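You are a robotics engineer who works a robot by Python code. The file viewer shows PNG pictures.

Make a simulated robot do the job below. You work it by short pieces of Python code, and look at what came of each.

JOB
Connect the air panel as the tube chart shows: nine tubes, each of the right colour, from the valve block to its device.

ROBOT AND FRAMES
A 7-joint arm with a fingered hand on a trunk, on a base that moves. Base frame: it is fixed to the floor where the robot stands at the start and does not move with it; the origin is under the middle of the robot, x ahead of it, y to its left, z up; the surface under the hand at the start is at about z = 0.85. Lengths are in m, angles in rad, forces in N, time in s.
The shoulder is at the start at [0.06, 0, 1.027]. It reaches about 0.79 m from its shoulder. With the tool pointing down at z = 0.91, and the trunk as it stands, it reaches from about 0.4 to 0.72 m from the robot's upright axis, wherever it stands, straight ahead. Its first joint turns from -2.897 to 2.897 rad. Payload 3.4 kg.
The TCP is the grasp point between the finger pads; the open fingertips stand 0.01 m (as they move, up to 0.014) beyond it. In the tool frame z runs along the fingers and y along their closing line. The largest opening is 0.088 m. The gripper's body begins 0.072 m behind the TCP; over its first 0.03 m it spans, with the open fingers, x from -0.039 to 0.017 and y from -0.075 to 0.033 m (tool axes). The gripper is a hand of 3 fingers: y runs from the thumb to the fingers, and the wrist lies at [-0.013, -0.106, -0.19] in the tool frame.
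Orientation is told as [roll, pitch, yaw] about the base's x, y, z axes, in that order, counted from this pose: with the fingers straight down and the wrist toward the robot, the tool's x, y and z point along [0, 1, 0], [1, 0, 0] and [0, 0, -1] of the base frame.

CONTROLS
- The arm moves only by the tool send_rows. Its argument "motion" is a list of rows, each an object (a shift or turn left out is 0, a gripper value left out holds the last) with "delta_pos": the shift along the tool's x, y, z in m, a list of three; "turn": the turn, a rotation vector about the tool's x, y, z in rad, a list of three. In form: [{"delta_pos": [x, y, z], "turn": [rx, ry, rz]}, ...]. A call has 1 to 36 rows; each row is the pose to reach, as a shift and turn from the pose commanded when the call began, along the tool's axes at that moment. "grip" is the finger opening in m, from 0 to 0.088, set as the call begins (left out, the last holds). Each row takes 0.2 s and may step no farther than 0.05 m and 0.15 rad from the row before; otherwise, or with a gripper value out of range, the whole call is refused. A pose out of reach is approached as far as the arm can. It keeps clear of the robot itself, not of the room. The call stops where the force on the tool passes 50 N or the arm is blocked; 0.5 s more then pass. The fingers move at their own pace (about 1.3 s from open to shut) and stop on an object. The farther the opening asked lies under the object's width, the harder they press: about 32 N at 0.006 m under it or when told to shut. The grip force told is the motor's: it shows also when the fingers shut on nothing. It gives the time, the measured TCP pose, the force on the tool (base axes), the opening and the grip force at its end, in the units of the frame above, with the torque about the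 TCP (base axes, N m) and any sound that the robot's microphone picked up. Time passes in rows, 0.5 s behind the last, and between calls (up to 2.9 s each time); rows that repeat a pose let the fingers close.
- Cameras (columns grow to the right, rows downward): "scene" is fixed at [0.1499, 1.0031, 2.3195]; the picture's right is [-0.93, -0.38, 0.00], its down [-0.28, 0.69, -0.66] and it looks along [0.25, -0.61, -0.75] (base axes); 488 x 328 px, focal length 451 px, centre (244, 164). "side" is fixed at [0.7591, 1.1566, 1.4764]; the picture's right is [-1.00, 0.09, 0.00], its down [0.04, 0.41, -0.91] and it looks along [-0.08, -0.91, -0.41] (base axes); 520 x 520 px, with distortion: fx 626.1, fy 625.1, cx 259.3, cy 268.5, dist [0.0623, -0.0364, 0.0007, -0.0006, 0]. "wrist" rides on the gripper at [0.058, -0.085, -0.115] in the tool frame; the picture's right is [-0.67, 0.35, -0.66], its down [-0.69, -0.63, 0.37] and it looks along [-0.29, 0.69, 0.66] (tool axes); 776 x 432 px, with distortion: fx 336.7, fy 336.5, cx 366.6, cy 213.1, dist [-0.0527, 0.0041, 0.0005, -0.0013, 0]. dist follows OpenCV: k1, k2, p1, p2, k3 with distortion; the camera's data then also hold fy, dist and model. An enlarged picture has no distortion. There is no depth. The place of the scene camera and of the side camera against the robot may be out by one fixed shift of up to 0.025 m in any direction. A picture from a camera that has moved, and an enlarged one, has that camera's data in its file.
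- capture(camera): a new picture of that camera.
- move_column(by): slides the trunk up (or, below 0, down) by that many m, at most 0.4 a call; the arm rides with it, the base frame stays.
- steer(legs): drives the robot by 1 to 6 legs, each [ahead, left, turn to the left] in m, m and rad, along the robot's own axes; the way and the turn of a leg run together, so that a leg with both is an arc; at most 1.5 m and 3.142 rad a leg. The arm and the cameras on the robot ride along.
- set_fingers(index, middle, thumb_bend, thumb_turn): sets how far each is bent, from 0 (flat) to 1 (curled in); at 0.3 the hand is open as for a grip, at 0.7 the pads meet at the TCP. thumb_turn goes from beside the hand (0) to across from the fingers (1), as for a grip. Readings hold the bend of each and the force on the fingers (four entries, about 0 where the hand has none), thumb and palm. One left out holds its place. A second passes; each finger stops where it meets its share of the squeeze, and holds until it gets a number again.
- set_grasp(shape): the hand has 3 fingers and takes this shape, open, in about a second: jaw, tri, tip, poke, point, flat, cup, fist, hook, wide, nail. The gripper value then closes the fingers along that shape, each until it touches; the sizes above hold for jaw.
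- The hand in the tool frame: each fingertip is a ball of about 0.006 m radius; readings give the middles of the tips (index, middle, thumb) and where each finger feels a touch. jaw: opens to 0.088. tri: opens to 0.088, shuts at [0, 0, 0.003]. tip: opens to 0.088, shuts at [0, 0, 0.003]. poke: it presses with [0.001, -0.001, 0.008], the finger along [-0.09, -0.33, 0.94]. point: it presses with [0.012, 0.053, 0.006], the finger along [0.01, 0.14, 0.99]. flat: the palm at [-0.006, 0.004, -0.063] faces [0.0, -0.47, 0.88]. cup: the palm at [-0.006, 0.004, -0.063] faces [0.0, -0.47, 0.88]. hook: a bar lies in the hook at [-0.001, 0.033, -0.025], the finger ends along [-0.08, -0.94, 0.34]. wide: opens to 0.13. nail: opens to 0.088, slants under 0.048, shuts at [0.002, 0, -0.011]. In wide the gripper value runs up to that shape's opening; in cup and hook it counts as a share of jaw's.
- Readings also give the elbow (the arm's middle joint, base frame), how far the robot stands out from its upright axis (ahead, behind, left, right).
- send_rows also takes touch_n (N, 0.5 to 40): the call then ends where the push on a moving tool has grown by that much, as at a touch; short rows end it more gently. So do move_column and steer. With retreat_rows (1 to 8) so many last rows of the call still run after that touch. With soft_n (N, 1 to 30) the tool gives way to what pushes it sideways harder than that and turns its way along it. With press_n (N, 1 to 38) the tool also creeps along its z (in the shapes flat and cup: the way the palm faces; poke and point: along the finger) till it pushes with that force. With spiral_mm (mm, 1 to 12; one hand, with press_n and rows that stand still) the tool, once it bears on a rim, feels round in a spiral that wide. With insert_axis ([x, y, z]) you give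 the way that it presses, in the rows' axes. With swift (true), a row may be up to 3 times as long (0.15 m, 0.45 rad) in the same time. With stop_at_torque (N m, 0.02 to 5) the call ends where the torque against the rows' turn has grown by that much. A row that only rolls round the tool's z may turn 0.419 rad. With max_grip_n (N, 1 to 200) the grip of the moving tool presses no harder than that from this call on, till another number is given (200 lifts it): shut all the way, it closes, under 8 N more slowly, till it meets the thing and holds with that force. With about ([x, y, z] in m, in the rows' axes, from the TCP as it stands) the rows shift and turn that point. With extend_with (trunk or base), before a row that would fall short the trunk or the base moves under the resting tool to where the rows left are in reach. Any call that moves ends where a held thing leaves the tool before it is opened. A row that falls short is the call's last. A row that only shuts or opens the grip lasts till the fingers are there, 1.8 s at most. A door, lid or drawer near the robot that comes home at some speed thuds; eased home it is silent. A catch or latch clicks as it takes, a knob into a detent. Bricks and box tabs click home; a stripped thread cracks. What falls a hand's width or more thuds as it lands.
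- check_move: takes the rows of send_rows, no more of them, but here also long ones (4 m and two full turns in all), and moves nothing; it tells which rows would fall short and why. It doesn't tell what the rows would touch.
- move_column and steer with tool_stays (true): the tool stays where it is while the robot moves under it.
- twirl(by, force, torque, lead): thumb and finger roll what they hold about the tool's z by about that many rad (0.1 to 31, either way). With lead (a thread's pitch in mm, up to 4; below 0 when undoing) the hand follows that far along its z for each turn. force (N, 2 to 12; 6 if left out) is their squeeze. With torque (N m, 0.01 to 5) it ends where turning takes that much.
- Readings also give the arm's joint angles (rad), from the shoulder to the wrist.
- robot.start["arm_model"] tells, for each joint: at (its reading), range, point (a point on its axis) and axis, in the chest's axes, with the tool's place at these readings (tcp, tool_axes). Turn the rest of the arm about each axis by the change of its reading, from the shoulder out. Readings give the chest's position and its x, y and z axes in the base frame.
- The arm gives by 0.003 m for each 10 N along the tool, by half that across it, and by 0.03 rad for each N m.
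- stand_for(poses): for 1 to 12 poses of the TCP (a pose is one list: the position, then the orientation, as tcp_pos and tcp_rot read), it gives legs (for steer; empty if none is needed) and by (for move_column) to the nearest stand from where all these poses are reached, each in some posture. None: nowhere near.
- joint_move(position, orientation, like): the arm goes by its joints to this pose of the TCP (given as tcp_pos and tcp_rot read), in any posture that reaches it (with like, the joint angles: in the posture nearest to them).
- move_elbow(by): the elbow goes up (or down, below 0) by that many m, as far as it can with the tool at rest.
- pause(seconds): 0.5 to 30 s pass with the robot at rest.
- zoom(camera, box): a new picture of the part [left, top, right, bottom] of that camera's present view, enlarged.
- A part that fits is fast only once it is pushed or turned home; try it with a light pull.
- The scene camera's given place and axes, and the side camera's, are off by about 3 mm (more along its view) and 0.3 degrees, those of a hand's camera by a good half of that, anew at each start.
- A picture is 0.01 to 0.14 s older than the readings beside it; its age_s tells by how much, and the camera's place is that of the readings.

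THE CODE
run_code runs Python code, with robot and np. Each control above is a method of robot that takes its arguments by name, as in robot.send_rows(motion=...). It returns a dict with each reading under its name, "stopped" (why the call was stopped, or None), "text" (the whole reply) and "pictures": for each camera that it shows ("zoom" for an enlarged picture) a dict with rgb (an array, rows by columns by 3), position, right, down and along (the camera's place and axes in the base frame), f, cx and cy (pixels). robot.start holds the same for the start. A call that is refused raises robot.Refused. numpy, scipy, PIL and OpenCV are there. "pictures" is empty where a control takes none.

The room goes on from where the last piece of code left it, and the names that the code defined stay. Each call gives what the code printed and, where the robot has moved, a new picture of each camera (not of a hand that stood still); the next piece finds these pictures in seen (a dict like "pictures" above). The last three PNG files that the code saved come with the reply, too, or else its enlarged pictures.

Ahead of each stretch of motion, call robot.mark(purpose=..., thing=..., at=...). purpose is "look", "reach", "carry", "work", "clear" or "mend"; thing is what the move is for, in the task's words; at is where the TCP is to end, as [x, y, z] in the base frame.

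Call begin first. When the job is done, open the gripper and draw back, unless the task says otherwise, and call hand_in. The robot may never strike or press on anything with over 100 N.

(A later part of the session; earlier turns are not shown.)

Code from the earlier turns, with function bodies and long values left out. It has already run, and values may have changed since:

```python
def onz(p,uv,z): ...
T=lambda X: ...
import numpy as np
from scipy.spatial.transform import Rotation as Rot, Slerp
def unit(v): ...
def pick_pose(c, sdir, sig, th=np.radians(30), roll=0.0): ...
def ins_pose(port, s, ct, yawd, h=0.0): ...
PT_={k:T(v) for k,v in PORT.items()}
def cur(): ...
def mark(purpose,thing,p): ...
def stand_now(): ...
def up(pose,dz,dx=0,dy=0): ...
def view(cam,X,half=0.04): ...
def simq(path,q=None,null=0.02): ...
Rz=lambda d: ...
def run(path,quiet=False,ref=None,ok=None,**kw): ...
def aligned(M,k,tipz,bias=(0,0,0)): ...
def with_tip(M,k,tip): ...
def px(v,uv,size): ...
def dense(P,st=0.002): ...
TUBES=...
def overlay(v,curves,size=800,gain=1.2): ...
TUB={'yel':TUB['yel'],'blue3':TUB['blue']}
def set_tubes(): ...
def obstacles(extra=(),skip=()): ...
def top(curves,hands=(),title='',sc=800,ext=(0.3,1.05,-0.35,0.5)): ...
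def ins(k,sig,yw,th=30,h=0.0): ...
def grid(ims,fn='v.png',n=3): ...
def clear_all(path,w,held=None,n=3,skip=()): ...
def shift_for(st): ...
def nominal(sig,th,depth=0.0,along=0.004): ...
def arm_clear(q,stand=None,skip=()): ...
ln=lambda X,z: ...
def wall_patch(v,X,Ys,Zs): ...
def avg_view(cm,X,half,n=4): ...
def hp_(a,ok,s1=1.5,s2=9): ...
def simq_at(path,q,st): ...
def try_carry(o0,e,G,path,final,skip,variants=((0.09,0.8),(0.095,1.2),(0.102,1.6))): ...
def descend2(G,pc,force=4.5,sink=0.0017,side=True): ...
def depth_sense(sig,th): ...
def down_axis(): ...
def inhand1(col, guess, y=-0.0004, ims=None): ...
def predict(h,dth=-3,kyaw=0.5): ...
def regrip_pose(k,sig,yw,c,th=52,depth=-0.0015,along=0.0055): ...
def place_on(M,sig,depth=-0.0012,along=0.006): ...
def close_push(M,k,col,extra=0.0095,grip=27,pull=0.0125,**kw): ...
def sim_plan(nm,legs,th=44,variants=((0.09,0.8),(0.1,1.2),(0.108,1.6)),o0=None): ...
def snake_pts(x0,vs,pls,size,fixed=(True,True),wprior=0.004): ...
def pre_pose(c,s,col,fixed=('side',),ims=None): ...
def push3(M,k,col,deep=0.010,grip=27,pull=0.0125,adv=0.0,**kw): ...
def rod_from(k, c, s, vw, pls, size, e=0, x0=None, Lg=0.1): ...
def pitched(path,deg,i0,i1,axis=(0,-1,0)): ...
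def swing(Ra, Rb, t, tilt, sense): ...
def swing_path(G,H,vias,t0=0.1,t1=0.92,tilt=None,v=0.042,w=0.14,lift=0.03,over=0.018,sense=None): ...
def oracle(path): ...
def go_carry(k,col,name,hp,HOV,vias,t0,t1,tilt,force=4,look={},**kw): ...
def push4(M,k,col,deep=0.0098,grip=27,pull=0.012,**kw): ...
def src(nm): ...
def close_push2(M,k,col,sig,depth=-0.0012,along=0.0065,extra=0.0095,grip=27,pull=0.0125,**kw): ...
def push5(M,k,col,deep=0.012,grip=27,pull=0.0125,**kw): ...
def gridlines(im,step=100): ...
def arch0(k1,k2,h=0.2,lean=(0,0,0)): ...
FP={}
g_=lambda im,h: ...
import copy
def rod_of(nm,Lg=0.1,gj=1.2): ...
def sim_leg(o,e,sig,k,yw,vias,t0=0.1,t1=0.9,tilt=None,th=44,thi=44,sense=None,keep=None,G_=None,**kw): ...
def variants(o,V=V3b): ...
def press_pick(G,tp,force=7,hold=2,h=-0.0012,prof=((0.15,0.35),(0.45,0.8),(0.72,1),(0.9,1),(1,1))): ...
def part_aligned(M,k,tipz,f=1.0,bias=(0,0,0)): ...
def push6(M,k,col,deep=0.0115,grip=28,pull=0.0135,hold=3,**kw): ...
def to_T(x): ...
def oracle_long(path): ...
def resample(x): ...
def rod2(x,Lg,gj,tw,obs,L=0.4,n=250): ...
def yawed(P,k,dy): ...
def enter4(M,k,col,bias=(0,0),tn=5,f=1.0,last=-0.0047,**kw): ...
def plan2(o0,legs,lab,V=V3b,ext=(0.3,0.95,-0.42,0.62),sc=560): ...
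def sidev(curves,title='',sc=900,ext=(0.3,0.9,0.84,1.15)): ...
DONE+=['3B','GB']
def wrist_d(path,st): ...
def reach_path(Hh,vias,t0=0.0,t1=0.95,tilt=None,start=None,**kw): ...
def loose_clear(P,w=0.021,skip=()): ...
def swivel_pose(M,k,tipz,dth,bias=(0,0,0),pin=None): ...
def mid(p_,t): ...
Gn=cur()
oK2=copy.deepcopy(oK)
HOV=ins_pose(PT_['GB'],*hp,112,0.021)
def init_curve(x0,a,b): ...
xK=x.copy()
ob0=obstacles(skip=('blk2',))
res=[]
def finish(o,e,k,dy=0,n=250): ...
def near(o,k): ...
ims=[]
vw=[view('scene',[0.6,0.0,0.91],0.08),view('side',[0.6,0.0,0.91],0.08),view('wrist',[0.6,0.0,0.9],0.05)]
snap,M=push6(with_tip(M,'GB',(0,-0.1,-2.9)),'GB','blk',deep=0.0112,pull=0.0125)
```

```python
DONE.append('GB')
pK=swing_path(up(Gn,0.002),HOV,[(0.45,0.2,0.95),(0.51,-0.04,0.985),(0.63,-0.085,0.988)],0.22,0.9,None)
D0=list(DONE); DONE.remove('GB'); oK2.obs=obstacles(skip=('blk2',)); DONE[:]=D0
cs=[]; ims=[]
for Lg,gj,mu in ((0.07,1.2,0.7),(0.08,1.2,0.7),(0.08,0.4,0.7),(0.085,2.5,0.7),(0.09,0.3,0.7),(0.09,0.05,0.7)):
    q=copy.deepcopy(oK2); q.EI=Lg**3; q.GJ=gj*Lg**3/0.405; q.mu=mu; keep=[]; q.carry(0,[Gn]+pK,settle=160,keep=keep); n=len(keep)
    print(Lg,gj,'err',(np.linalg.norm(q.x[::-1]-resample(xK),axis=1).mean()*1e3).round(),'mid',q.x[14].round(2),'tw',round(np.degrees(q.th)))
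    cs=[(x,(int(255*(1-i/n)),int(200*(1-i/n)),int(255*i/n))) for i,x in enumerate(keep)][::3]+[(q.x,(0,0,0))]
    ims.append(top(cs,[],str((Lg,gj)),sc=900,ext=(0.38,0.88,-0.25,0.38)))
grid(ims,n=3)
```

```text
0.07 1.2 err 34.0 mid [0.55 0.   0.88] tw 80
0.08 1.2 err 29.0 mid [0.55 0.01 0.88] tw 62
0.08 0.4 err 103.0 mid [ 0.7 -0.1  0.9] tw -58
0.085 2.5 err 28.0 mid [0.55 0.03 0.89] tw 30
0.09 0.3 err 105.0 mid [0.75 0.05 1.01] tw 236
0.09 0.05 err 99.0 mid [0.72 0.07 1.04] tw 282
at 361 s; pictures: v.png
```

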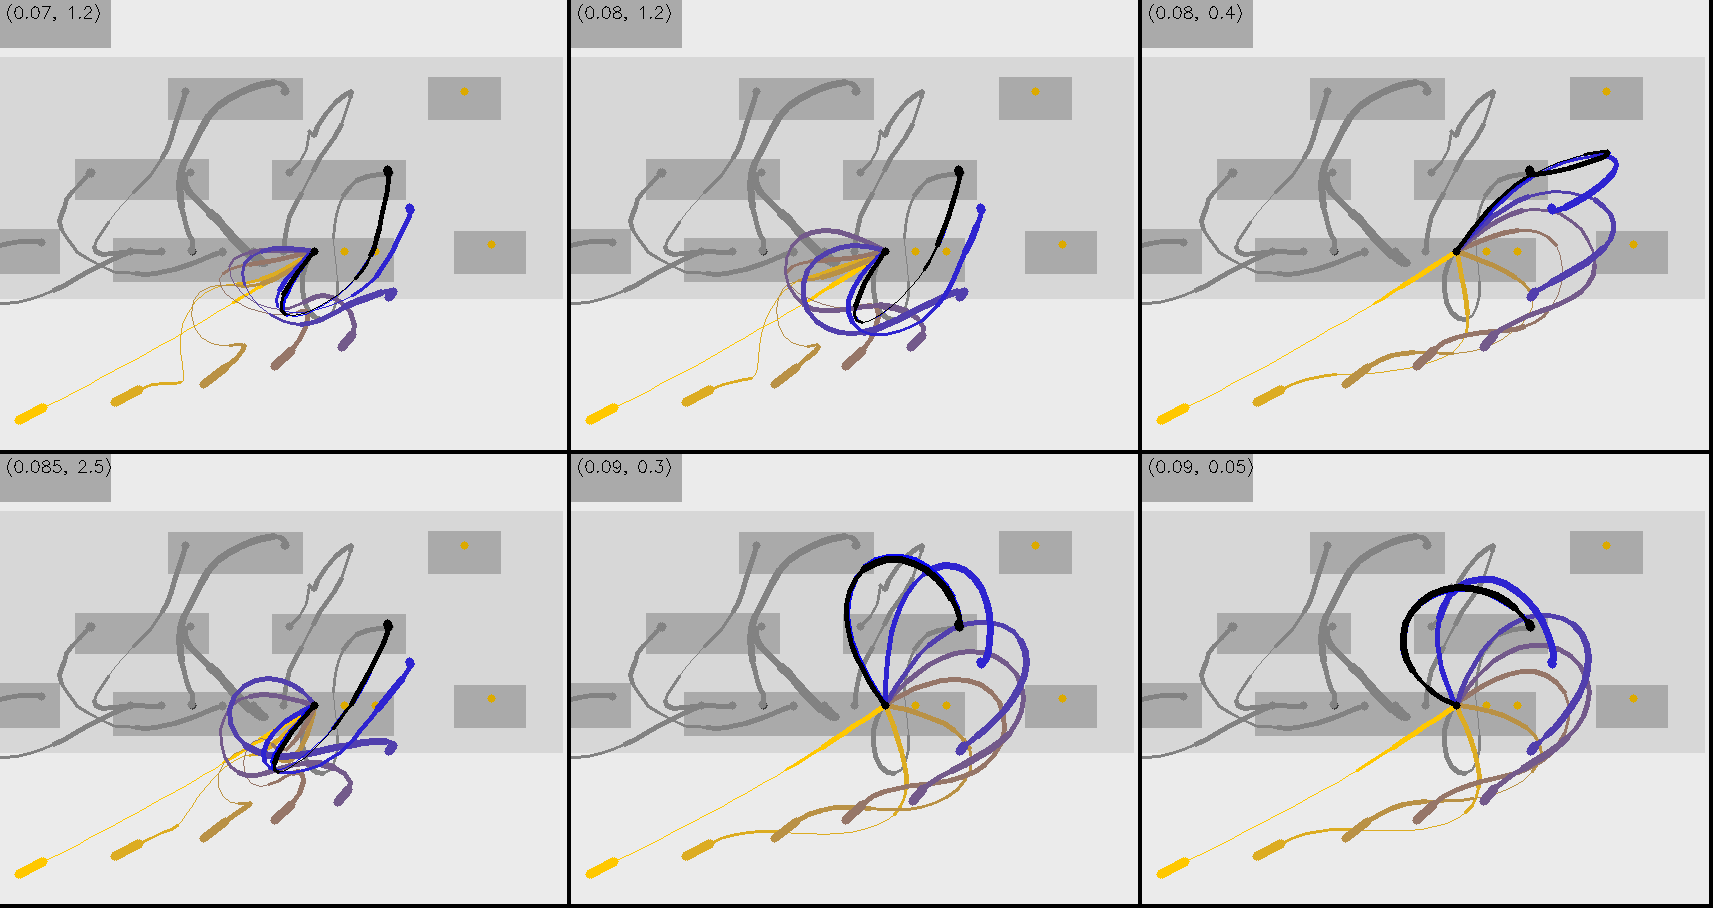

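```python
vw=[view('scene',[0.63,-0.02,0.93],0.15),view('side',[0.63,-0.02,0.94],0.13)]
x=xK.copy(); x[-1]=PT_['GB']; x[-2]=PT_['GB']+[0,0,0.032]; x[9:-2,2]-=np.interp(np.arange(9,27),[9,14,18,26],[0.002,0.008,0.012,0.019]); x[:,2]=np.where((np.arange(29)>12)&(np.arange(29)<18),np.maximum(x[:,2],0.8955),x[:,2]); TUB['blk2']=x; set_tubes()
V5=((0.078,1.2),(0.085,2.5),(0.09,1.0),(0.097,2.0),(0.106,1.2)); COLS=((255,0,0),(255,140,0),(0,150,0),(0,0,0),(0,0,255))
def plan5(o0,legs,lab,ext=(0.35,0.92,-0.4,0.35),sc=780,ports=('5','VA')):
    cs=[]; Hs=[]
    for q,col in zip(variants(o0,V5),COLS):
        o=q; o.obs=obstacles(); txt=''
        for j,(e,sig,k,yw,vias,t0,t1,tilt) in enumerate(legs):
            o,G_,p,H_=sim_leg(o,e,sig,k,yw,vias,t0,t1,tilt)
            if j==0 and len(legs)>1: cs.append((o.x,(255,190,190))); txt+='free %s %s '%(o.plug(1-e)[0][:2].round(3),o.plug(1-e)[1][:2].round(2))
        cs.append((o.x,col)); print(lab,txt,'mid',o.x[14].round(2),[(k_,(near(o,k_)*1e3).round().tolist()) for k_ in ports])
    return top(cs,[],lab,sc=sc,ext=ext)
r1=rod_of('red1',0.09); r2=rod_of('red2',0.09); ims=[]
ims.append(plan5(r1,[(1,-1,'4',0,[(0.52,-0.15,0.95),(0.575,-0.06,0.975)],0.1,0.9,50),(0,1,'BL',95,[(0.48,0.15,0.95),(0.52,-0.1,0.99),(0.70,-0.17,1.0)],0.25,0.9,None)],'R4 LBL'))
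ims.append(plan5(r1,[(0,1,'4',120,[(0.48,0.15,0.95),(0.5,0.0,0.985),(0.57,-0.04,0.98)],0.1,0.88,None),(1,-1,'BL',-15,[(0.56,-0.27,0.97),(0.72,-0.2,1.0)],0.1,0.9,50)],'L4 RBL'))
ims.append(plan5(r2,[(1,-1,'BL',-15,[(0.46,-0.3,0.93),(0.6,-0.28,0.98),(0.72,-0.2,1.0)],0.2,0.9,50),(0,1,'4',120,[(0.49,0.0,0.98),(0.57,-0.04,0.985)],0.1,0.88,None)],'r2 RBL L4'))
grid(ims,n=3)
```

```text
R4 LBL free [0.519 0.262] [0.01 1.  ]  mid [ 0.77 -0.02  0.9 ] [('5', [7.0, 34.0, 49.0]), ('VA', [30.0, 157.0, 59.0])]
R4 LBL free [0.519 0.262] [0. 1.]  mid [ 0.77 -0.03  0.91] [('5', [11.0, 31.0, 55.0]), ('VA', [38.0, 149.0, 63.0])]
R4 LBL free [0.519 0.262] [0.01 1.  ]  mid [ 0.78 -0.    0.97] [('5', [0.0, 35.0, 33.0]), ('VA', [-8.0, 164.0, 30.0])]
R4 LBL free [0.52  0.263] [0.11 0.99]  mid [ 0.78 -0.02  0.95] [('5', [10.0, 32.0, 58.0]), ('VA', [31.0, 153.0, 71.0])]
R4 LBL free [0.524 0.263] [0.4  0.92]  mid [ 0.76 -0.01  1.02] [('5', [0.0, 35.0, 32.0]), ('VA', [-8.0, 164.0, 30.0])]
L4 RBL free [ 0.515 -0.192] [-0.34 -0.94]  mid [ 0.75 -0.07  0.88] [('5', [17.0, 17.0, 58.0]), ('VA', [54.0, 110.0, 36.0])]
L4 RBL free [ 0.515 -0.201] [-0.32 -0.95]  mid [ 0.75 -0.08  0.89] [('5', [18.0, 13.0, 60.0]), ('VA', [56.0, 103.0, 38.0])]
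L4 RBL free [ 0.52 -0.21] [ 0.01 -1.  ]  mid [ 0.62 -0.1   0.91] [('5', [-19.0, 16.0, 72.0]), ('VA', [1.0, 65.0, 19.0])]
L4 RBL free [ 0.528 -0.221] [ 0.46 -0.89]  mid [ 0.76 -0.05  0.91] [('5', [17.0, 20.0, 63.0]), ('VA', [52.0, 119.0, 58.0])]
L4 RBL free [ 0.518 -0.231] [ 0.38 -0.92]  mid [ 0.78 -0.01  0.99] [('5', [2.0, 34.0, 38.0]), ('VA', [15.0, 161.0, 68.0])]
r2 RBL L4 free [0.448 0.05 ] [-0.72  0.7 ]  mid [ 0.64 -0.17  0.93] [('5', [1.0, -0.0, 67.0]), ('VA', [18.0, 11.0, 32.0])]
r2 RBL L4 free [0.452 0.049] [-0.78  0.63]  mid [ 0.64 -0.17  0.97] [('5', [1.0, -1.0, 76.0]), ('VA', [16.0, 11.0, 73.0])]
r2 RBL L4 free [0.454 0.048] [-0.76  0.65]  mid [ 0.64 -0.15  1.03] [('5', [-4.0, -0.0, 94.0]), ('VA', [23.0, 24.0, 132.0])]
r2 RBL L4 free [0.458 0.05 ] [-0.84  0.54]  mid [ 0.68 -0.06  1.08] [('5', [14.0, 21.0, 129.0]), ('VA', [70.0, 109.0, 180.0])]
r2 RBL L4 free [0.462 0.05 ] [-0.85  0.51]  mid [ 0.67 -0.08  1.07] [('5', [9.0, 8.0, 134.0]), ('VA', [59.0, 91.0, 179.0])]
at 361 s; pictures: v.png
```

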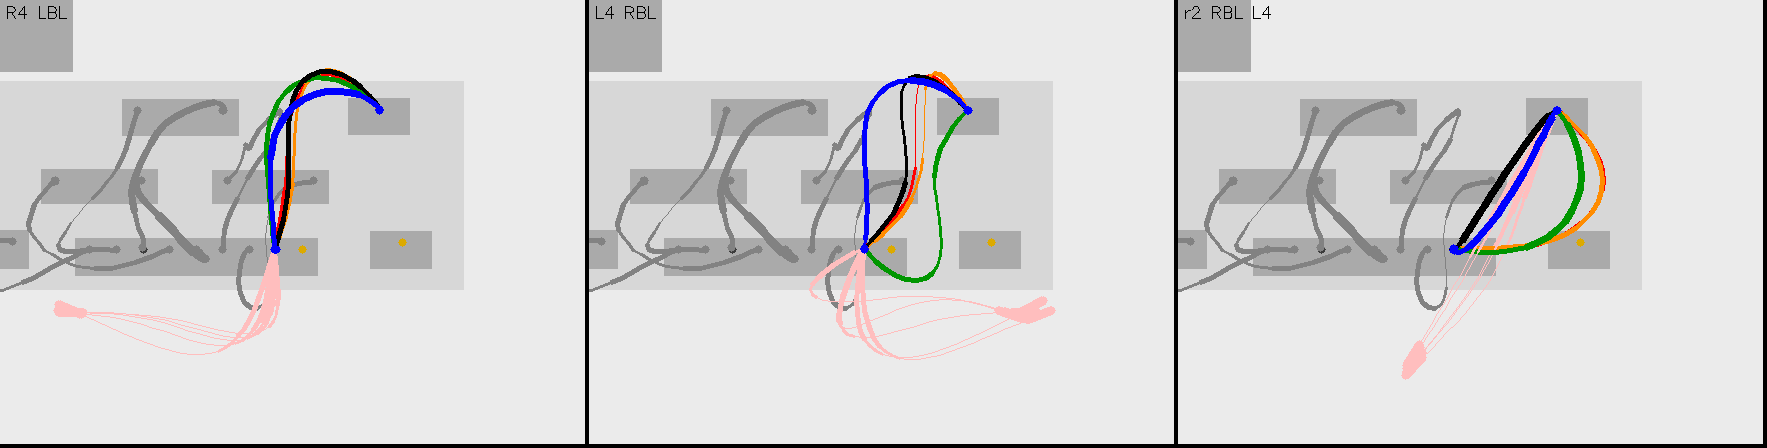

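```python
p,R=cur(); st=stand_now(); c,s=FP['red1R']
for th in (40,44,47):
    for dy in (0,-5,5):
        G=pick_pose(c,Rz(dy)@s,-1,np.radians(th),0.02); r_=clear_all([G],0.021,n=4); print(th,dy,[a[:3] for a in r_[0] if a[0]!='table'],r_[1][1:4])
G=pick_pose(c,s,-1,np.radians(45),0.02); PRE=(G[0]-G[1][:,2]*0.004+[0,0,0.029],G[1]); print('angle',np.degrees(Rot.from_matrix(G[1]@R.T).magnitude()))
def leave_and(Hh,vias,t0=0.1,t1=0.93,tilt=None,back=0.022,flat=0.6):
    p,R=cur(); b=unit(-R[:,2]*[1,1,flat]); a=(p+b*0.008+[0,0,0.001],R)
    return [(p+b*0.001,R),a]+swing_path(a,Hh,[p+b*back+[0,0,0.008]]+list(vias),t0,t1,tilt,lift=0.0005,over=0.012,v=0.045)
H=ins('4',-1,0,38,0.02)
for tilt in (None,50):
    path1=leave_and(PRE,[(0.62,-0.12,0.975),(0.53,-0.17,0.96)],0.12,0.92,tilt); print(tilt,len(path1),wrist_d(path1,st).min().round(3),clear_all(path1[2:],0.021),clear_all(path1[5:],0.021)[0],oracle(path1+[G]))
    Q=simq(path1+[G]); print(Q[::3].round(2),Q[-1].round(2))
    for tilt3 in (None,50):
        p3=swing_path(G,H,[(0.505,-0.16,0.94),(0.56,-0.06,0.975)],0.15,0.9,tilt3); print('    ',tilt3,len(p3),wrist_d(p3,st).min().round(3),oracle_long(path1+[G]+p3+[up(H,-0.035)]),clear_all(p3[1:],0.009))
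```

```text
40 0 [('plate', 8, 'index'), ('vac', 21, 'index'), ('valve', 57, 'palm')] ('blk2', 102.8, 'wrist')
40 -5 [('plate', 7, 'index'), ('vac', 19, 'index'), ('valve', 56, 'palm')] ('blk2', 92.0, 'camera')
40 5 [('plate', 9, 'index'), ('vac', 24, 'index'), ('valve', 59, 'palm')] ('blk2', 107.2, 'palm')
44 0 [('plate', 7, 'index'), ('vac', 21, 'index'), ('valve', 53, 'palm')] ('blk2', 94.6, 'wrist')
44 -5 [('plate', 6, 'index'), ('vac', 18, 'index'), ('valve', 52, 'palm')] ('blk2', 84.0, 'wrist')
44 5 [('plate', 8, 'index'), ('vac', 24, 'index'), ('valve', 55, 'palm')] ('blk2', 103.3, 'palm')
47 0 [('plate', 7, 'index'), ('vac', 21, 'index'), ('valve', 50, 'palm')] ('blk2', 88.8, 'wrist')
47 -5 [('plate', 6, 'index'), ('vac', 18, 'index'), ('valve', 49, 'palm')] ('blk2', 77.7, 'wrist')
47 5 [('plate', 8, 'index'), ('vac', 24, 'index'), ('valve', 53, 'palm')] ('blk2', 100.1, 'wrist')
angle 110.50976544197309
None 19 0.29 ([('plugGB', 12, 'tip', 0), ('vac', 25, 'index', 16), ('gate', 28, 'tip', 0)], ('tube', 'blk2', 16.7, 'tip', 0)) [('vac', 25, 'index', 13), ('plate', 32, 'tip', 13), ('table', 33, 'tip', 13)] every row is in reach
[[ 0.21  1.12 -0.09  1.08 -1.87 -1.22 -0.05  0.  ]
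 [ 0.26  0.9  -0.1   1.38 -1.84 -1.19 -0.13  0.  ]
 [ 0.29  0.61 -0.08  1.81 -1.55 -0.89 -0.2   0.  ]
 [ 0.26  0.42 -0.05  2.13 -1.01 -0.63 -0.44  0.  ]
 [ 0.04  0.33 -0.14  2.31 -0.17 -0.52 -0.86  0.  ]
 [-0.26  0.4  -0.28  2.31  0.71 -0.57 -1.25  0.  ]
 [-0.3   0.6  -0.25  2.22  0.98 -0.67 -1.24  0.  ]] [-0.27  0.72 -0.22  2.18  0.91 -0.71 -1.14  0.  ]
     None 16 0.3 every row is in reach ([('plug3B', 22, 'tip', 14), ('valve', 31, 'tip', 14), ('vac', 41, 'index', 0)], ('tube', 'blk2', 26.6, 'tip', 14))
     50 17 0.264 every row is in reach ([('plug3B', 22, 'tip', 15), ('valve', 31, 'tip', 15), ('vac', 43, 'index', 0)], ('tube', 'blk2', 26.6, 'tip', 15))
50 19 0.291 ([('plugGB', 12, 'tip', 0), ('vac', 25, 'index', 16), ('gate', 28, 'tip', 0)], ('tube', 'blk2', 16.7, 'tip', 0)) [('vac', 25, 'index', 13), ('plate', 32, 'tip', 13), ('table', 33, 'tip', 13)] every row is in reach
[[ 0.21  1.12 -0.09  1.08 -1.87 -1.22 -0.05  0.  ]
 [ 0.26  0.9  -0.1   1.38 -1.84 -1.18 -0.12  0.  ]
 [ 0.26  0.6  -0.1   1.8  -1.6  -0.86 -0.14  0.  ]
 [ 0.23  0.41 -0.07  2.11 -1.07 -0.57 -0.37  0.  ]
 [-0.01  0.33 -0.19  2.29 -0.18 -0.48 -0.85  0.  ]
 [-0.32  0.4  -0.34  2.31  0.71 -0.55 -1.24  0.  ]
 [-0.35  0.61 -0.29  2.22  0.98 -0.65 -1.22  0.  ]] [-0.31  0.73 -0.26  2.18  0.91 -0.69 -1.11  0.  ]
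     None 16 0.3 every row is in reach ([('plug3B', 22, 'tip', 14), ('valve', 31, 'tip', 14), ('vac', 41, 'index', 0)], ('tube', 'blk2', 26.6, 'tip', 14))
     50 17 0.264 every row is in reach ([('plug3B', 22, 'tip', 15), ('valve', 31, 'tip', 15), ('vac', 43, 'index', 0)], ('tube', 'blk2', 26.6, 'tip', 15))
at 361 s; pictures: scene, wrist, side
```

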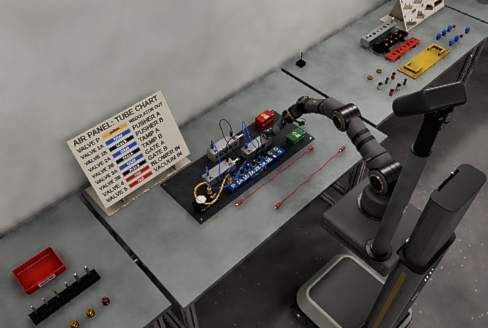

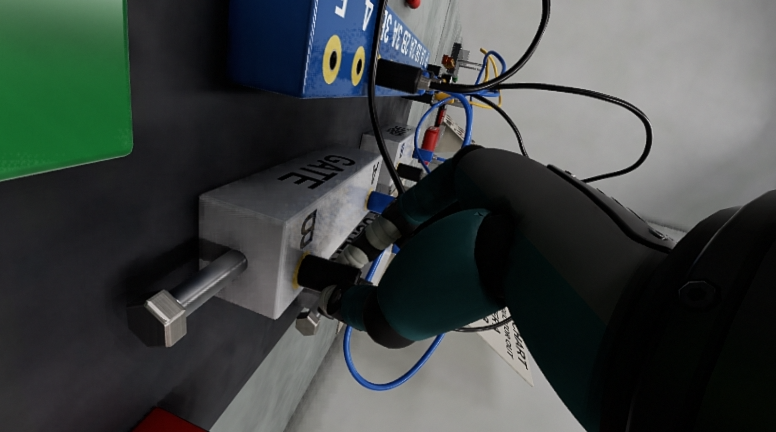

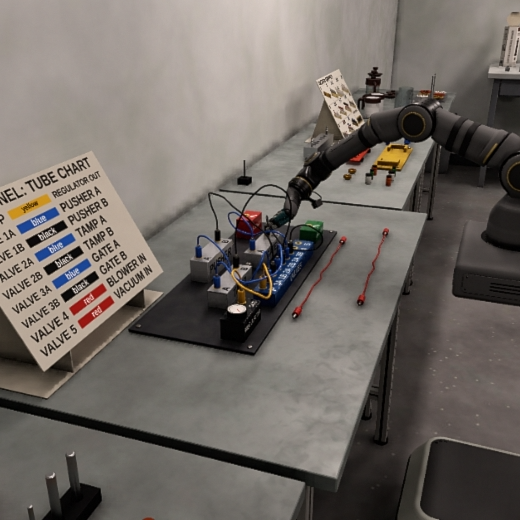

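```python
path1=leave_and(PRE,[(0.62,-0.12,0.975),(0.53,-0.17,0.96)],0.12,0.92,None)
mark('reach','right end of the first red tube',G[0])
r=run(path1,grip=0.021)
ims=[]; tp,c2,s2=pre_pose(*FP['red1R'],'red',fixed=(),ims=ims); grid(ims,n=2)
vw=[view('scene',[0.6,0.0,0.91],0.08),view('side',[0.6,0.0,0.91],0.08)]
grid([overlay(v,[(TUB['blk2'],(0,255,0))],620,gain=1.6) for v in vw],fn='w.png',n=2)
```

```text
t 365.2 stop None | tcp [ 0.5134 -0.1672  0.8957] F [-0.2  0.8  0.4] w 0.0196 gf 0.0 | chest z 1.1185 q [-0.41  0.61 -0.35  2.23  1.   -0.62 -1.21]
   err mm [-2.2  1.2  3.4] mrad [-2.2  2.   1.1]
plug [ 0.5159 -0.1773  0.8585] [ 0.008  -1.     -0.0024] hand shift [-0.8  0.2 -1. ] plug shift [ 0.5 -0.4]
at 365 s; pictures: scene, wrist, side, v.png, w.png
```

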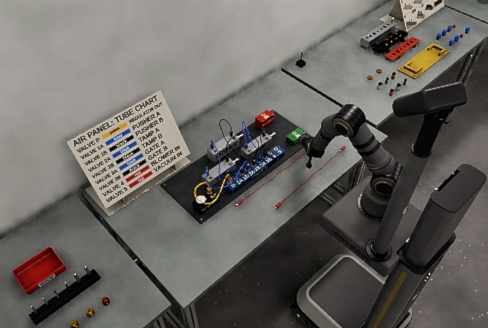

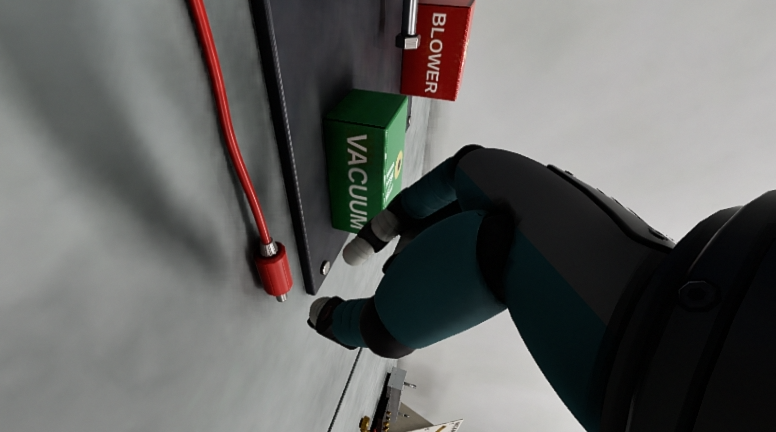

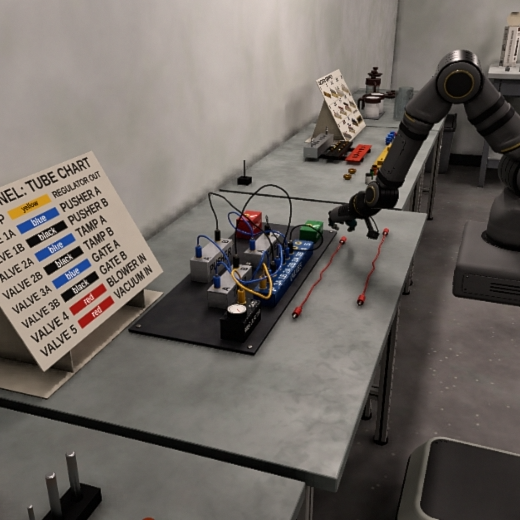

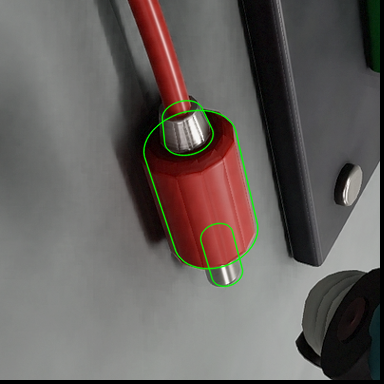

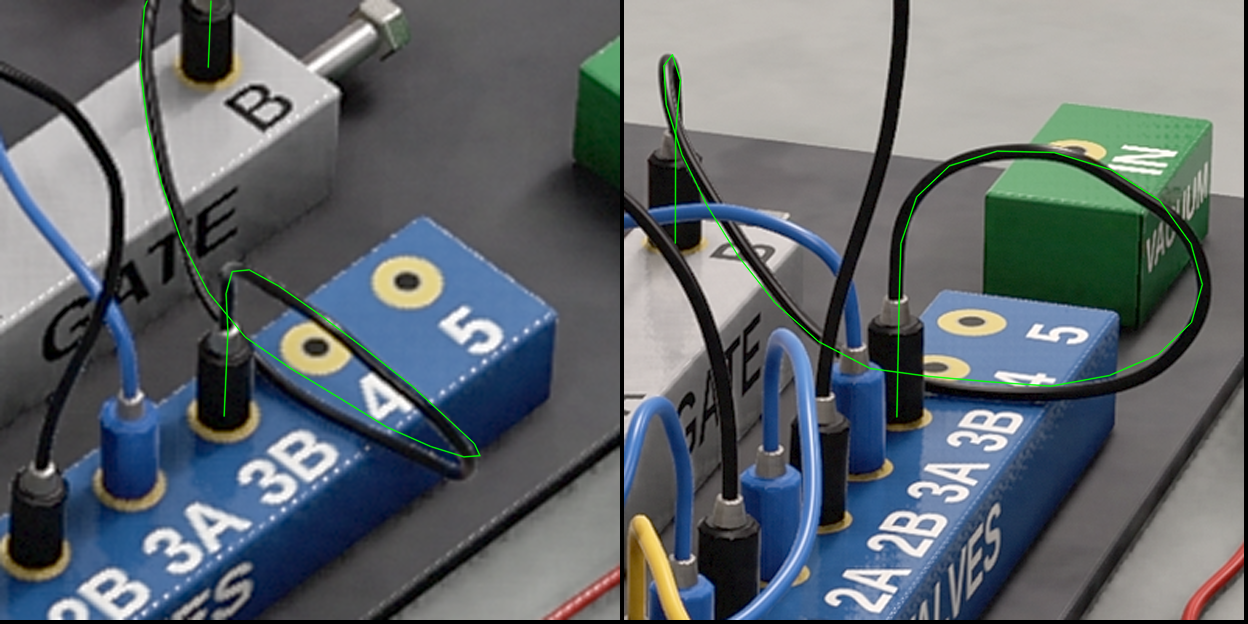

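```python
G=pick_pose(c2,s2,-1,np.radians(45),0.018)
press_pick(G,tp)
ims=[]; hg=inhand1('red',nominal(-1,45,0,0.006),ims=ims); grid(ims,n=1)
Gn=cur(); hp=nominal(-1,38,-0.0005,0.005); HOV=ins_pose(PT_['4'],*hp,-3,0.022); ims2=[]
for vias in ([(0.505,-0.16,0.94),(0.56,-0.06,0.975)],[(0.49,-0.17,0.95),(0.55,-0.08,0.985)]):
    p=swing_path(up(Gn,0.002),HOV,vias,0.15,0.9,50); print(len(p),wrist_d(p,stand_now()).min(),oracle(p))
    for q,col in zip(variants(r1,V5),COLS):
        q.obs=obstacles(); keep=[]; q.carry(1,[Gn]+p+[up(HOV,-0.02)],settle=160,keep=keep)
        gap=min(np.linalg.norm(dense(x_[1:-3],0.004)[:,None]-TUBES['blk2'][None],axis=2).min() for x_ in keep+[q.x]); print('   free',q.plug(0)[0].round(3),q.plug(0)[1].round(2),'xmin',q.x[:,0].min().round(3),'gap to coil',round(gap*1e3))
```

```text
t 366.5 stop None | tcp [ 0.5169 -0.1731  0.8583] F [-0.3  0.5  1.7] w 0.0197 gf 0.1 | chest z 1.1188 q [-0.37  0.76 -0.32  2.17  0.92 -0.66 -1.09]
   err mm [ 0.6 -1.5 -1.5] mrad [-2.  -4.   4.7]
   tips [[-0.0004, 0.0174, 0.0044], [-0.0001, -0.0174, 0.002]] touch [None, None, [0.0025, -0.0193, 0.0098]] [0.4, 0.0, 0.1, 0.0, 2.1, 0.0]
t 367.5 stop None | tcp [ 0.5191 -0.1726  0.8597] F [ 1.5 -0.8  5.1] w 0.0085 gf 6.9 | chest z 1.1187 q [-0.37  0.76 -0.32  2.16  0.92 -0.67 -1.08]
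   err mm [2.2 0.5 3.2] mrad [-1.9 -4.   1. ]
   tips [[-0.0001, 0.0117, 0.0046], [-0.001, -0.0129, 0.0023]] touch [[0.0011, 0.011, 0.0073], None, [0.0002, -0.0093, 0.0039]] [9.2, 0.0, 0.1, 0.0, 4.4, 0.1]
in hand: theta 46.4 yaw -2.0 along 3.3 depth -1.8 raw y 1.2 rawdepth -1.3
17 0.2649065235343224 every row is in reach
   free [0.519 0.261 0.857] [-0.    1.    0.04] xmin 0.494 gap to coil 22
   free [0.519 0.262 0.857] [-0.02  1.    0.04] xmin 0.488 gap to coil 24
   free [0.52  0.262 0.857] [0.03 1.   0.05] xmin 0.483 gap to coil 24
   free [0.52  0.263 0.857] [0.11 0.99 0.05] xmin 0.478 gap to coil 23
   free [0.526 0.263 0.857] [0.42 0.91 0.06] xmin 0.467 gap to coil 20
17 0.25079404566524943 every row is in reach
   free [0.519 0.25  0.857] [0.01 1.   0.04] xmin 0.493 gap to coil 29
   free [0.519 0.251 0.857] [0.01 1.   0.04] xmin 0.487 gap to coil 29
   free [0.519 0.251 0.857] [0.05 1.   0.05] xmin 0.482 gap to coil 30
   free [0.52  0.252 0.857] [0.14 0.99 0.05] xmin 0.475 gap to coil 29
   free [0.524 0.252 0.857] [0.43 0.9  0.06] xmin 0.463 gap to coil 25
at 367 s; pictures: scene, wrist, side, v.png
```

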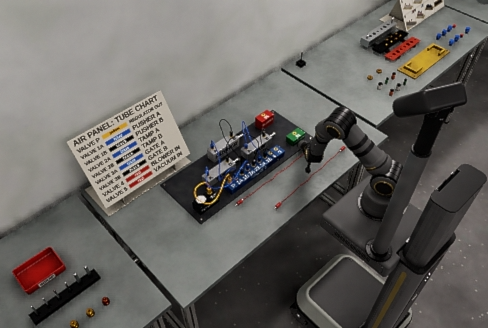

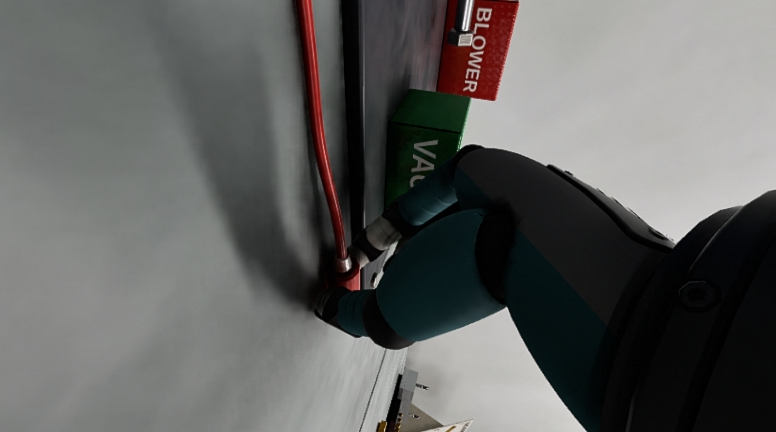

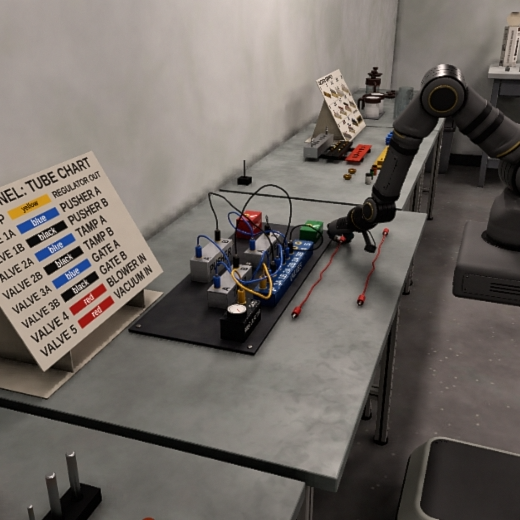

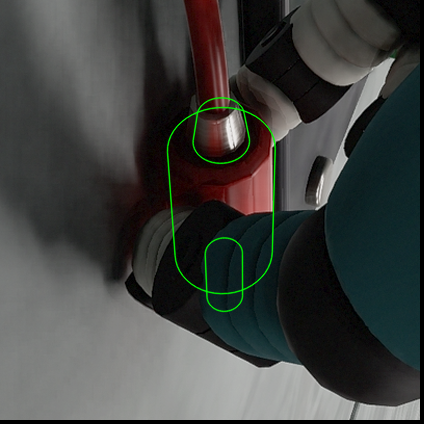

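```python
hp=nominal(-1,40,-0.001,0.0035); HOV=ins_pose(PT_['4'],*hp,-3,0.0225)
M=go_carry('4','red','red1',hp,HOV,[(0.497,-0.168,0.945),(0.555,-0.075,0.98)],0.15,0.9,49,force=5.0)
```

```text
18 ([('valve', 12, 'tip', 14), ('plug3B', 18, 'tip', 14), ('gate', 48, 'middle', 14)], ('tube', 'blk2', 26.8, 'tip', 14)) every row is in reach
t 371.6 stop None | tcp [ 0.5999 -0.0066  0.9313] F [ 1.1 -0.6 -0.7] w 0.0102 gf 3.1 | chest z 1.1187 q [ 0.42  0.77  0.24  1.82 -1.5  -0.69  1.77]
   err mm [-1.1 -1.8 -2.2] mrad [ 2.7  6.9 -2.9]
   tips [[0.0004, 0.011, 0.0035], [0.0001, -0.0128, 0.0028]] touch [[0.0, 0.0055, 0.0035], None, [-0.0009, -0.0079, 0.0027]] [3.6, 0.0, 0.0, 0.1, 3.6, 0.0]
   sense -0.1
  reg 0.72 [-0.8 -1.4  0. ]  rings ['BL', '4'] shift [0.6 1.3 0.3] res 0.3 vs reading [-0.1  1.5 -0.5]
 tip-port mm [-1.1 -1.6 10.3] axis [ 0.03   0.011 -0.999] theta 40.5 yaw 2.2 along 0.7 depth -2.5 y -1.0
at 372 s; pictures: scene, wrist, side, v.png
```

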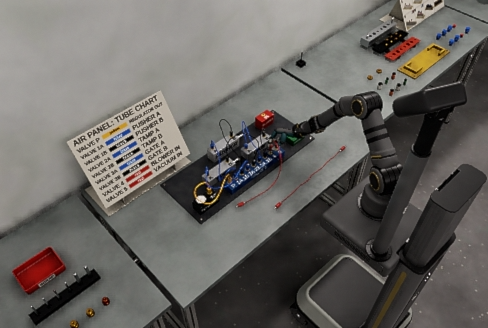

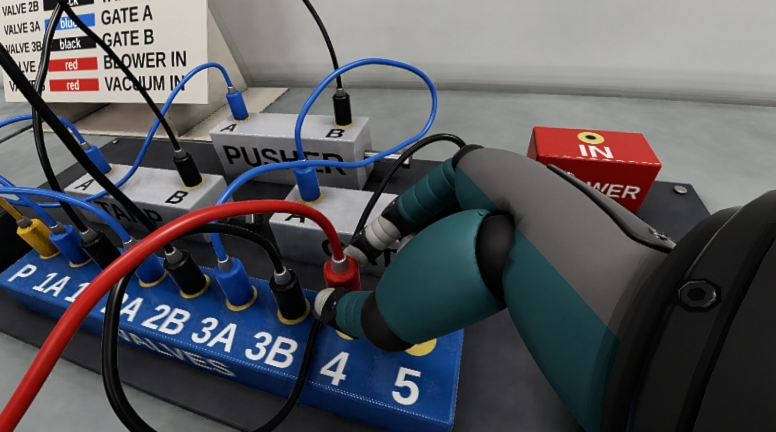

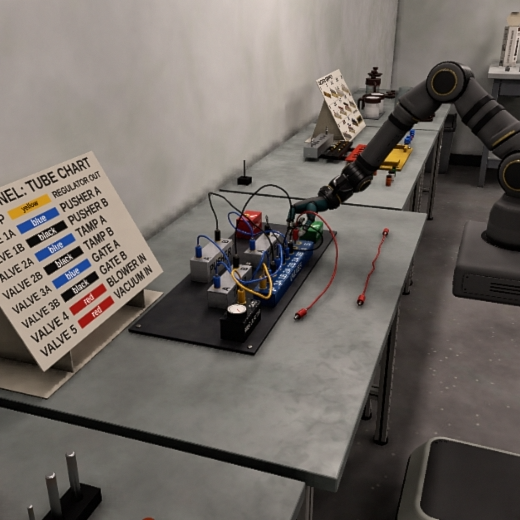

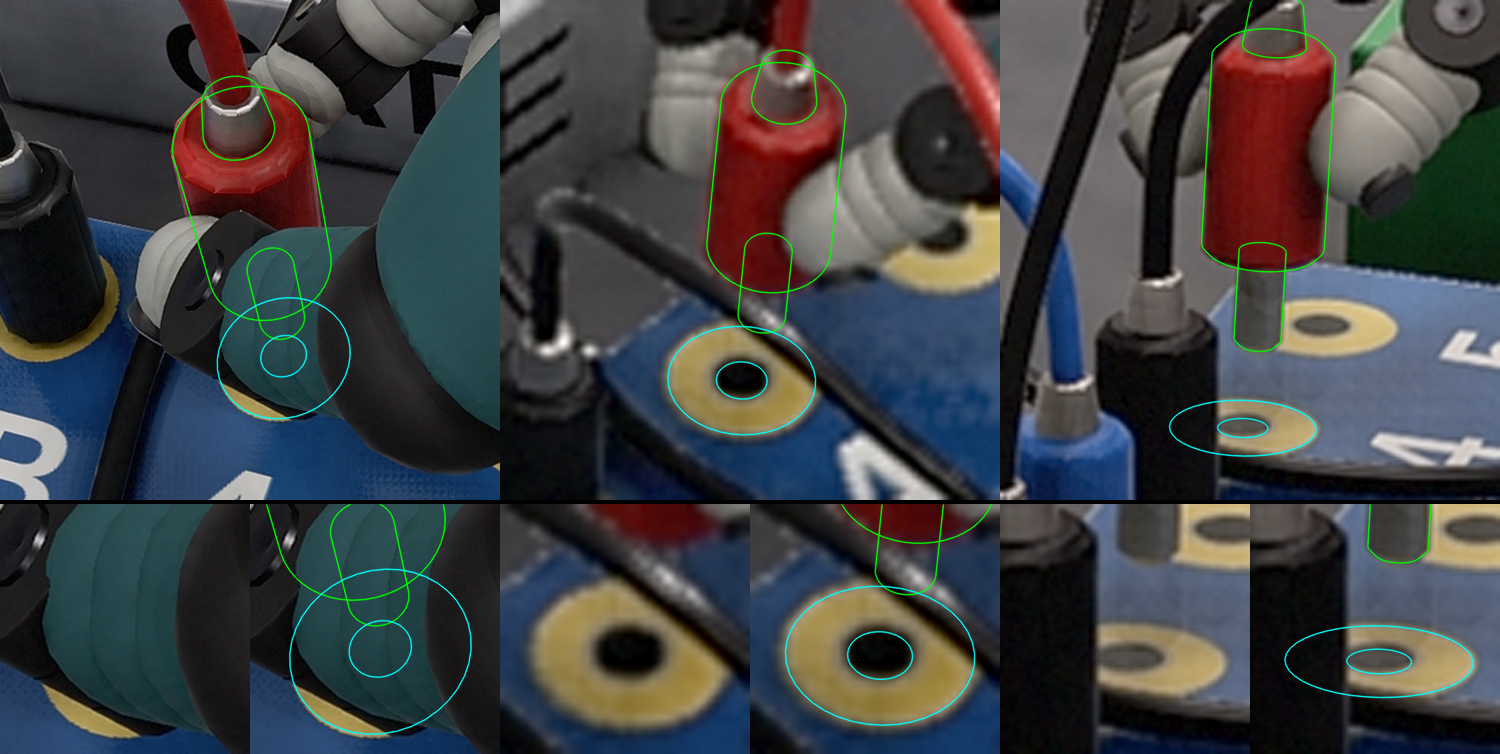

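```python
mark('work','red tube into valve port 4',aligned(M,'4',-0.012)[0])
M=enter4(M,'4','red',bias=(0.2,-0.3),last=-0.0043,f=0.6)
```

```text
t 373.2 stop None | tcp [ 0.6016 -0.0043  0.917 ] F [0.  0.  2.3] w 0.0106 gf 3.0 | chest z 1.1188 q [ 0.41  0.81  0.23  1.78 -1.51 -0.67  1.77]
   err mm [ 0.  -0.7  0.8] mrad [-1.6 -0.3 -1.2]
   tips [[0.0004, 0.011, 0.0035], [0.0001, -0.0128, 0.0028]] touch [[0.0002, 0.006, 0.0033], None, [-0.0005, -0.0083, 0.0022]] [4.0, 0.0, 0.0, 0.0, 3.8, 0.0]
  reg 0.71 [ 0.4 -0.8  0. ]  rings ['BL', '4'] shift [-0.3  1.  -0.3] res 0.4 vs reading [ 0.9  1.1 -0.5]
 tip-port mm [ 0.9 -1.7 -2.8] axis [ 0.004 -0.072 -0.997] theta 36.2 yaw 2.1 along -0.2 depth -2.4 y -1.0
at 373 s; pictures: scene, wrist, side, v.png
```

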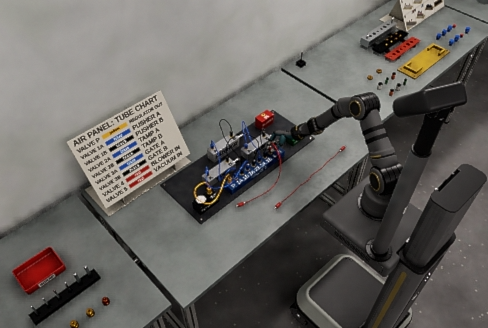

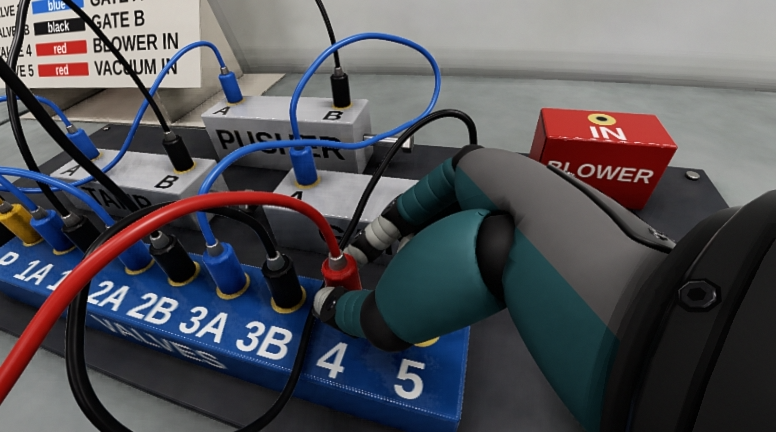

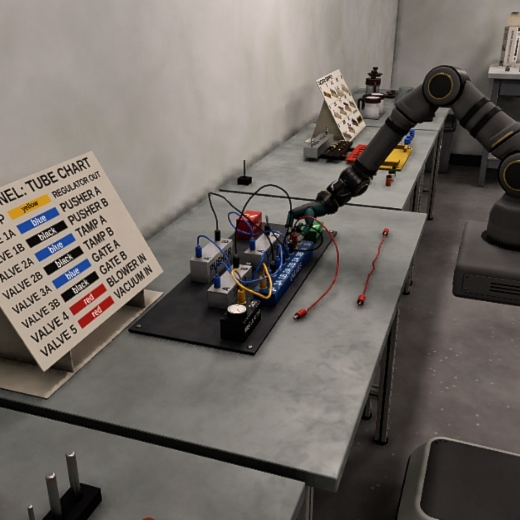

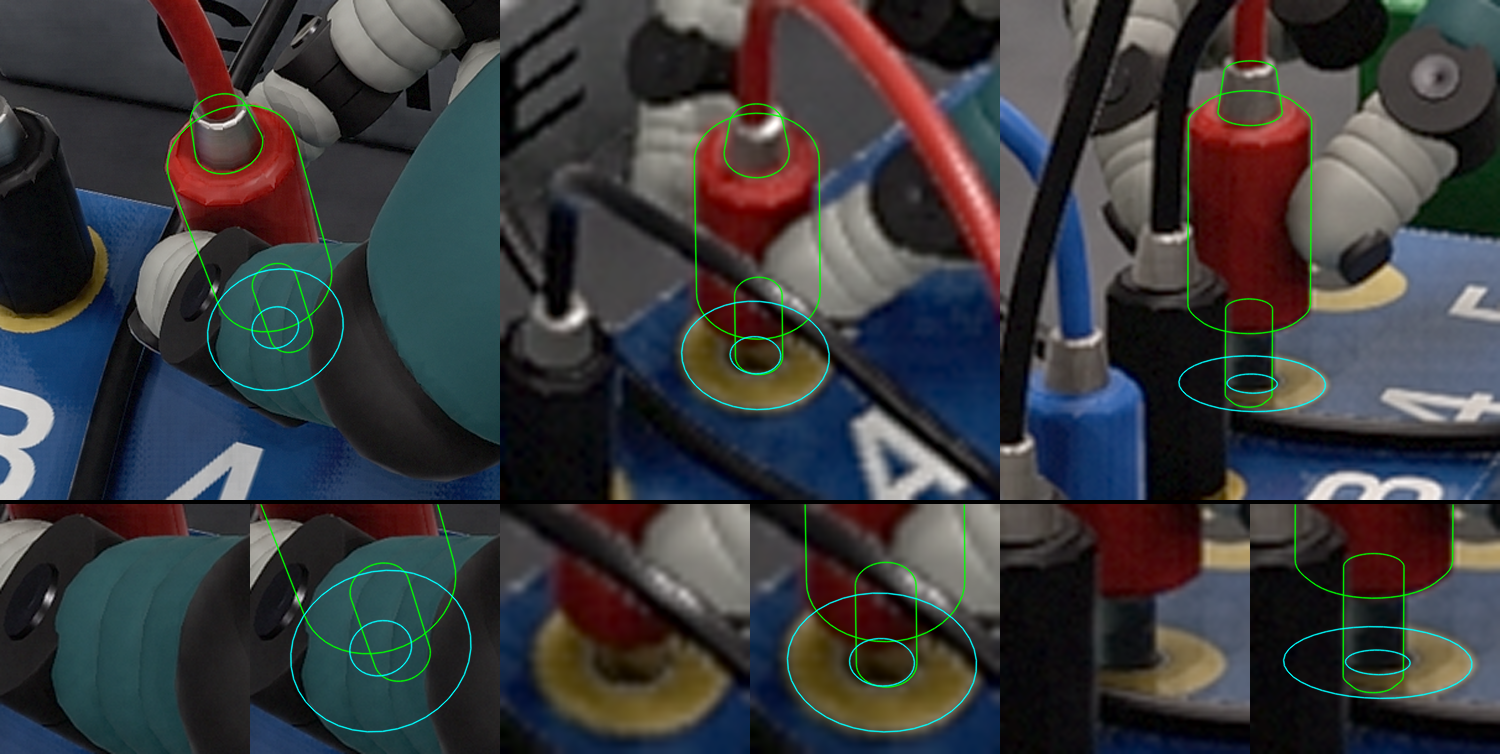

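```python
(p,R),c,s=M; c_=c.copy(); c_[:2]=PT_['4'][:2]+[0.0006,0.0003]; c_[2]-=0.0003
snap,M=push6(((p,R),c_,s),'4','red',deep=0.0108,pull=0.0125)
```

```text
t 375.6 stop None | tcp [ 0.6022 -0.0039  0.9086] F [-0.5  1.2 -5.3] w 0.0063 gf 28.2 | chest z 1.1185 q [ 0.41  0.83  0.23  1.78 -1.49 -0.67  1.74]
   err mm [ 0.2 -0.5 -0.7] mrad [-3.6 -0.1 -0.6]
   tips [[0.0008, 0.0083, 0.0032], [0.0002, -0.01, 0.0021]] touch [[0.0001, 0.007, 0.0033], None, [0.0, -0.0071, 0.0018]] [24.6, 0.1, 0.1, 0.1, 25.8, 0.0]
   ['heard: snap']
  reg 0.72 [0.3 0.  0. ]  rings ['BL', '4'] shift [-0.   0.2 -0.4] res 0.3 vs reading [-0.3  1.  -1. ]
 tip-port mm [  0.8  -1.3 -11.9] axis [-0.003 -0.019 -1.   ] theta 39.3 yaw 1.5 along -0.1 depth -3.5 y -0.3
at 376 s; pictures: scene, wrist, side, v.png
```

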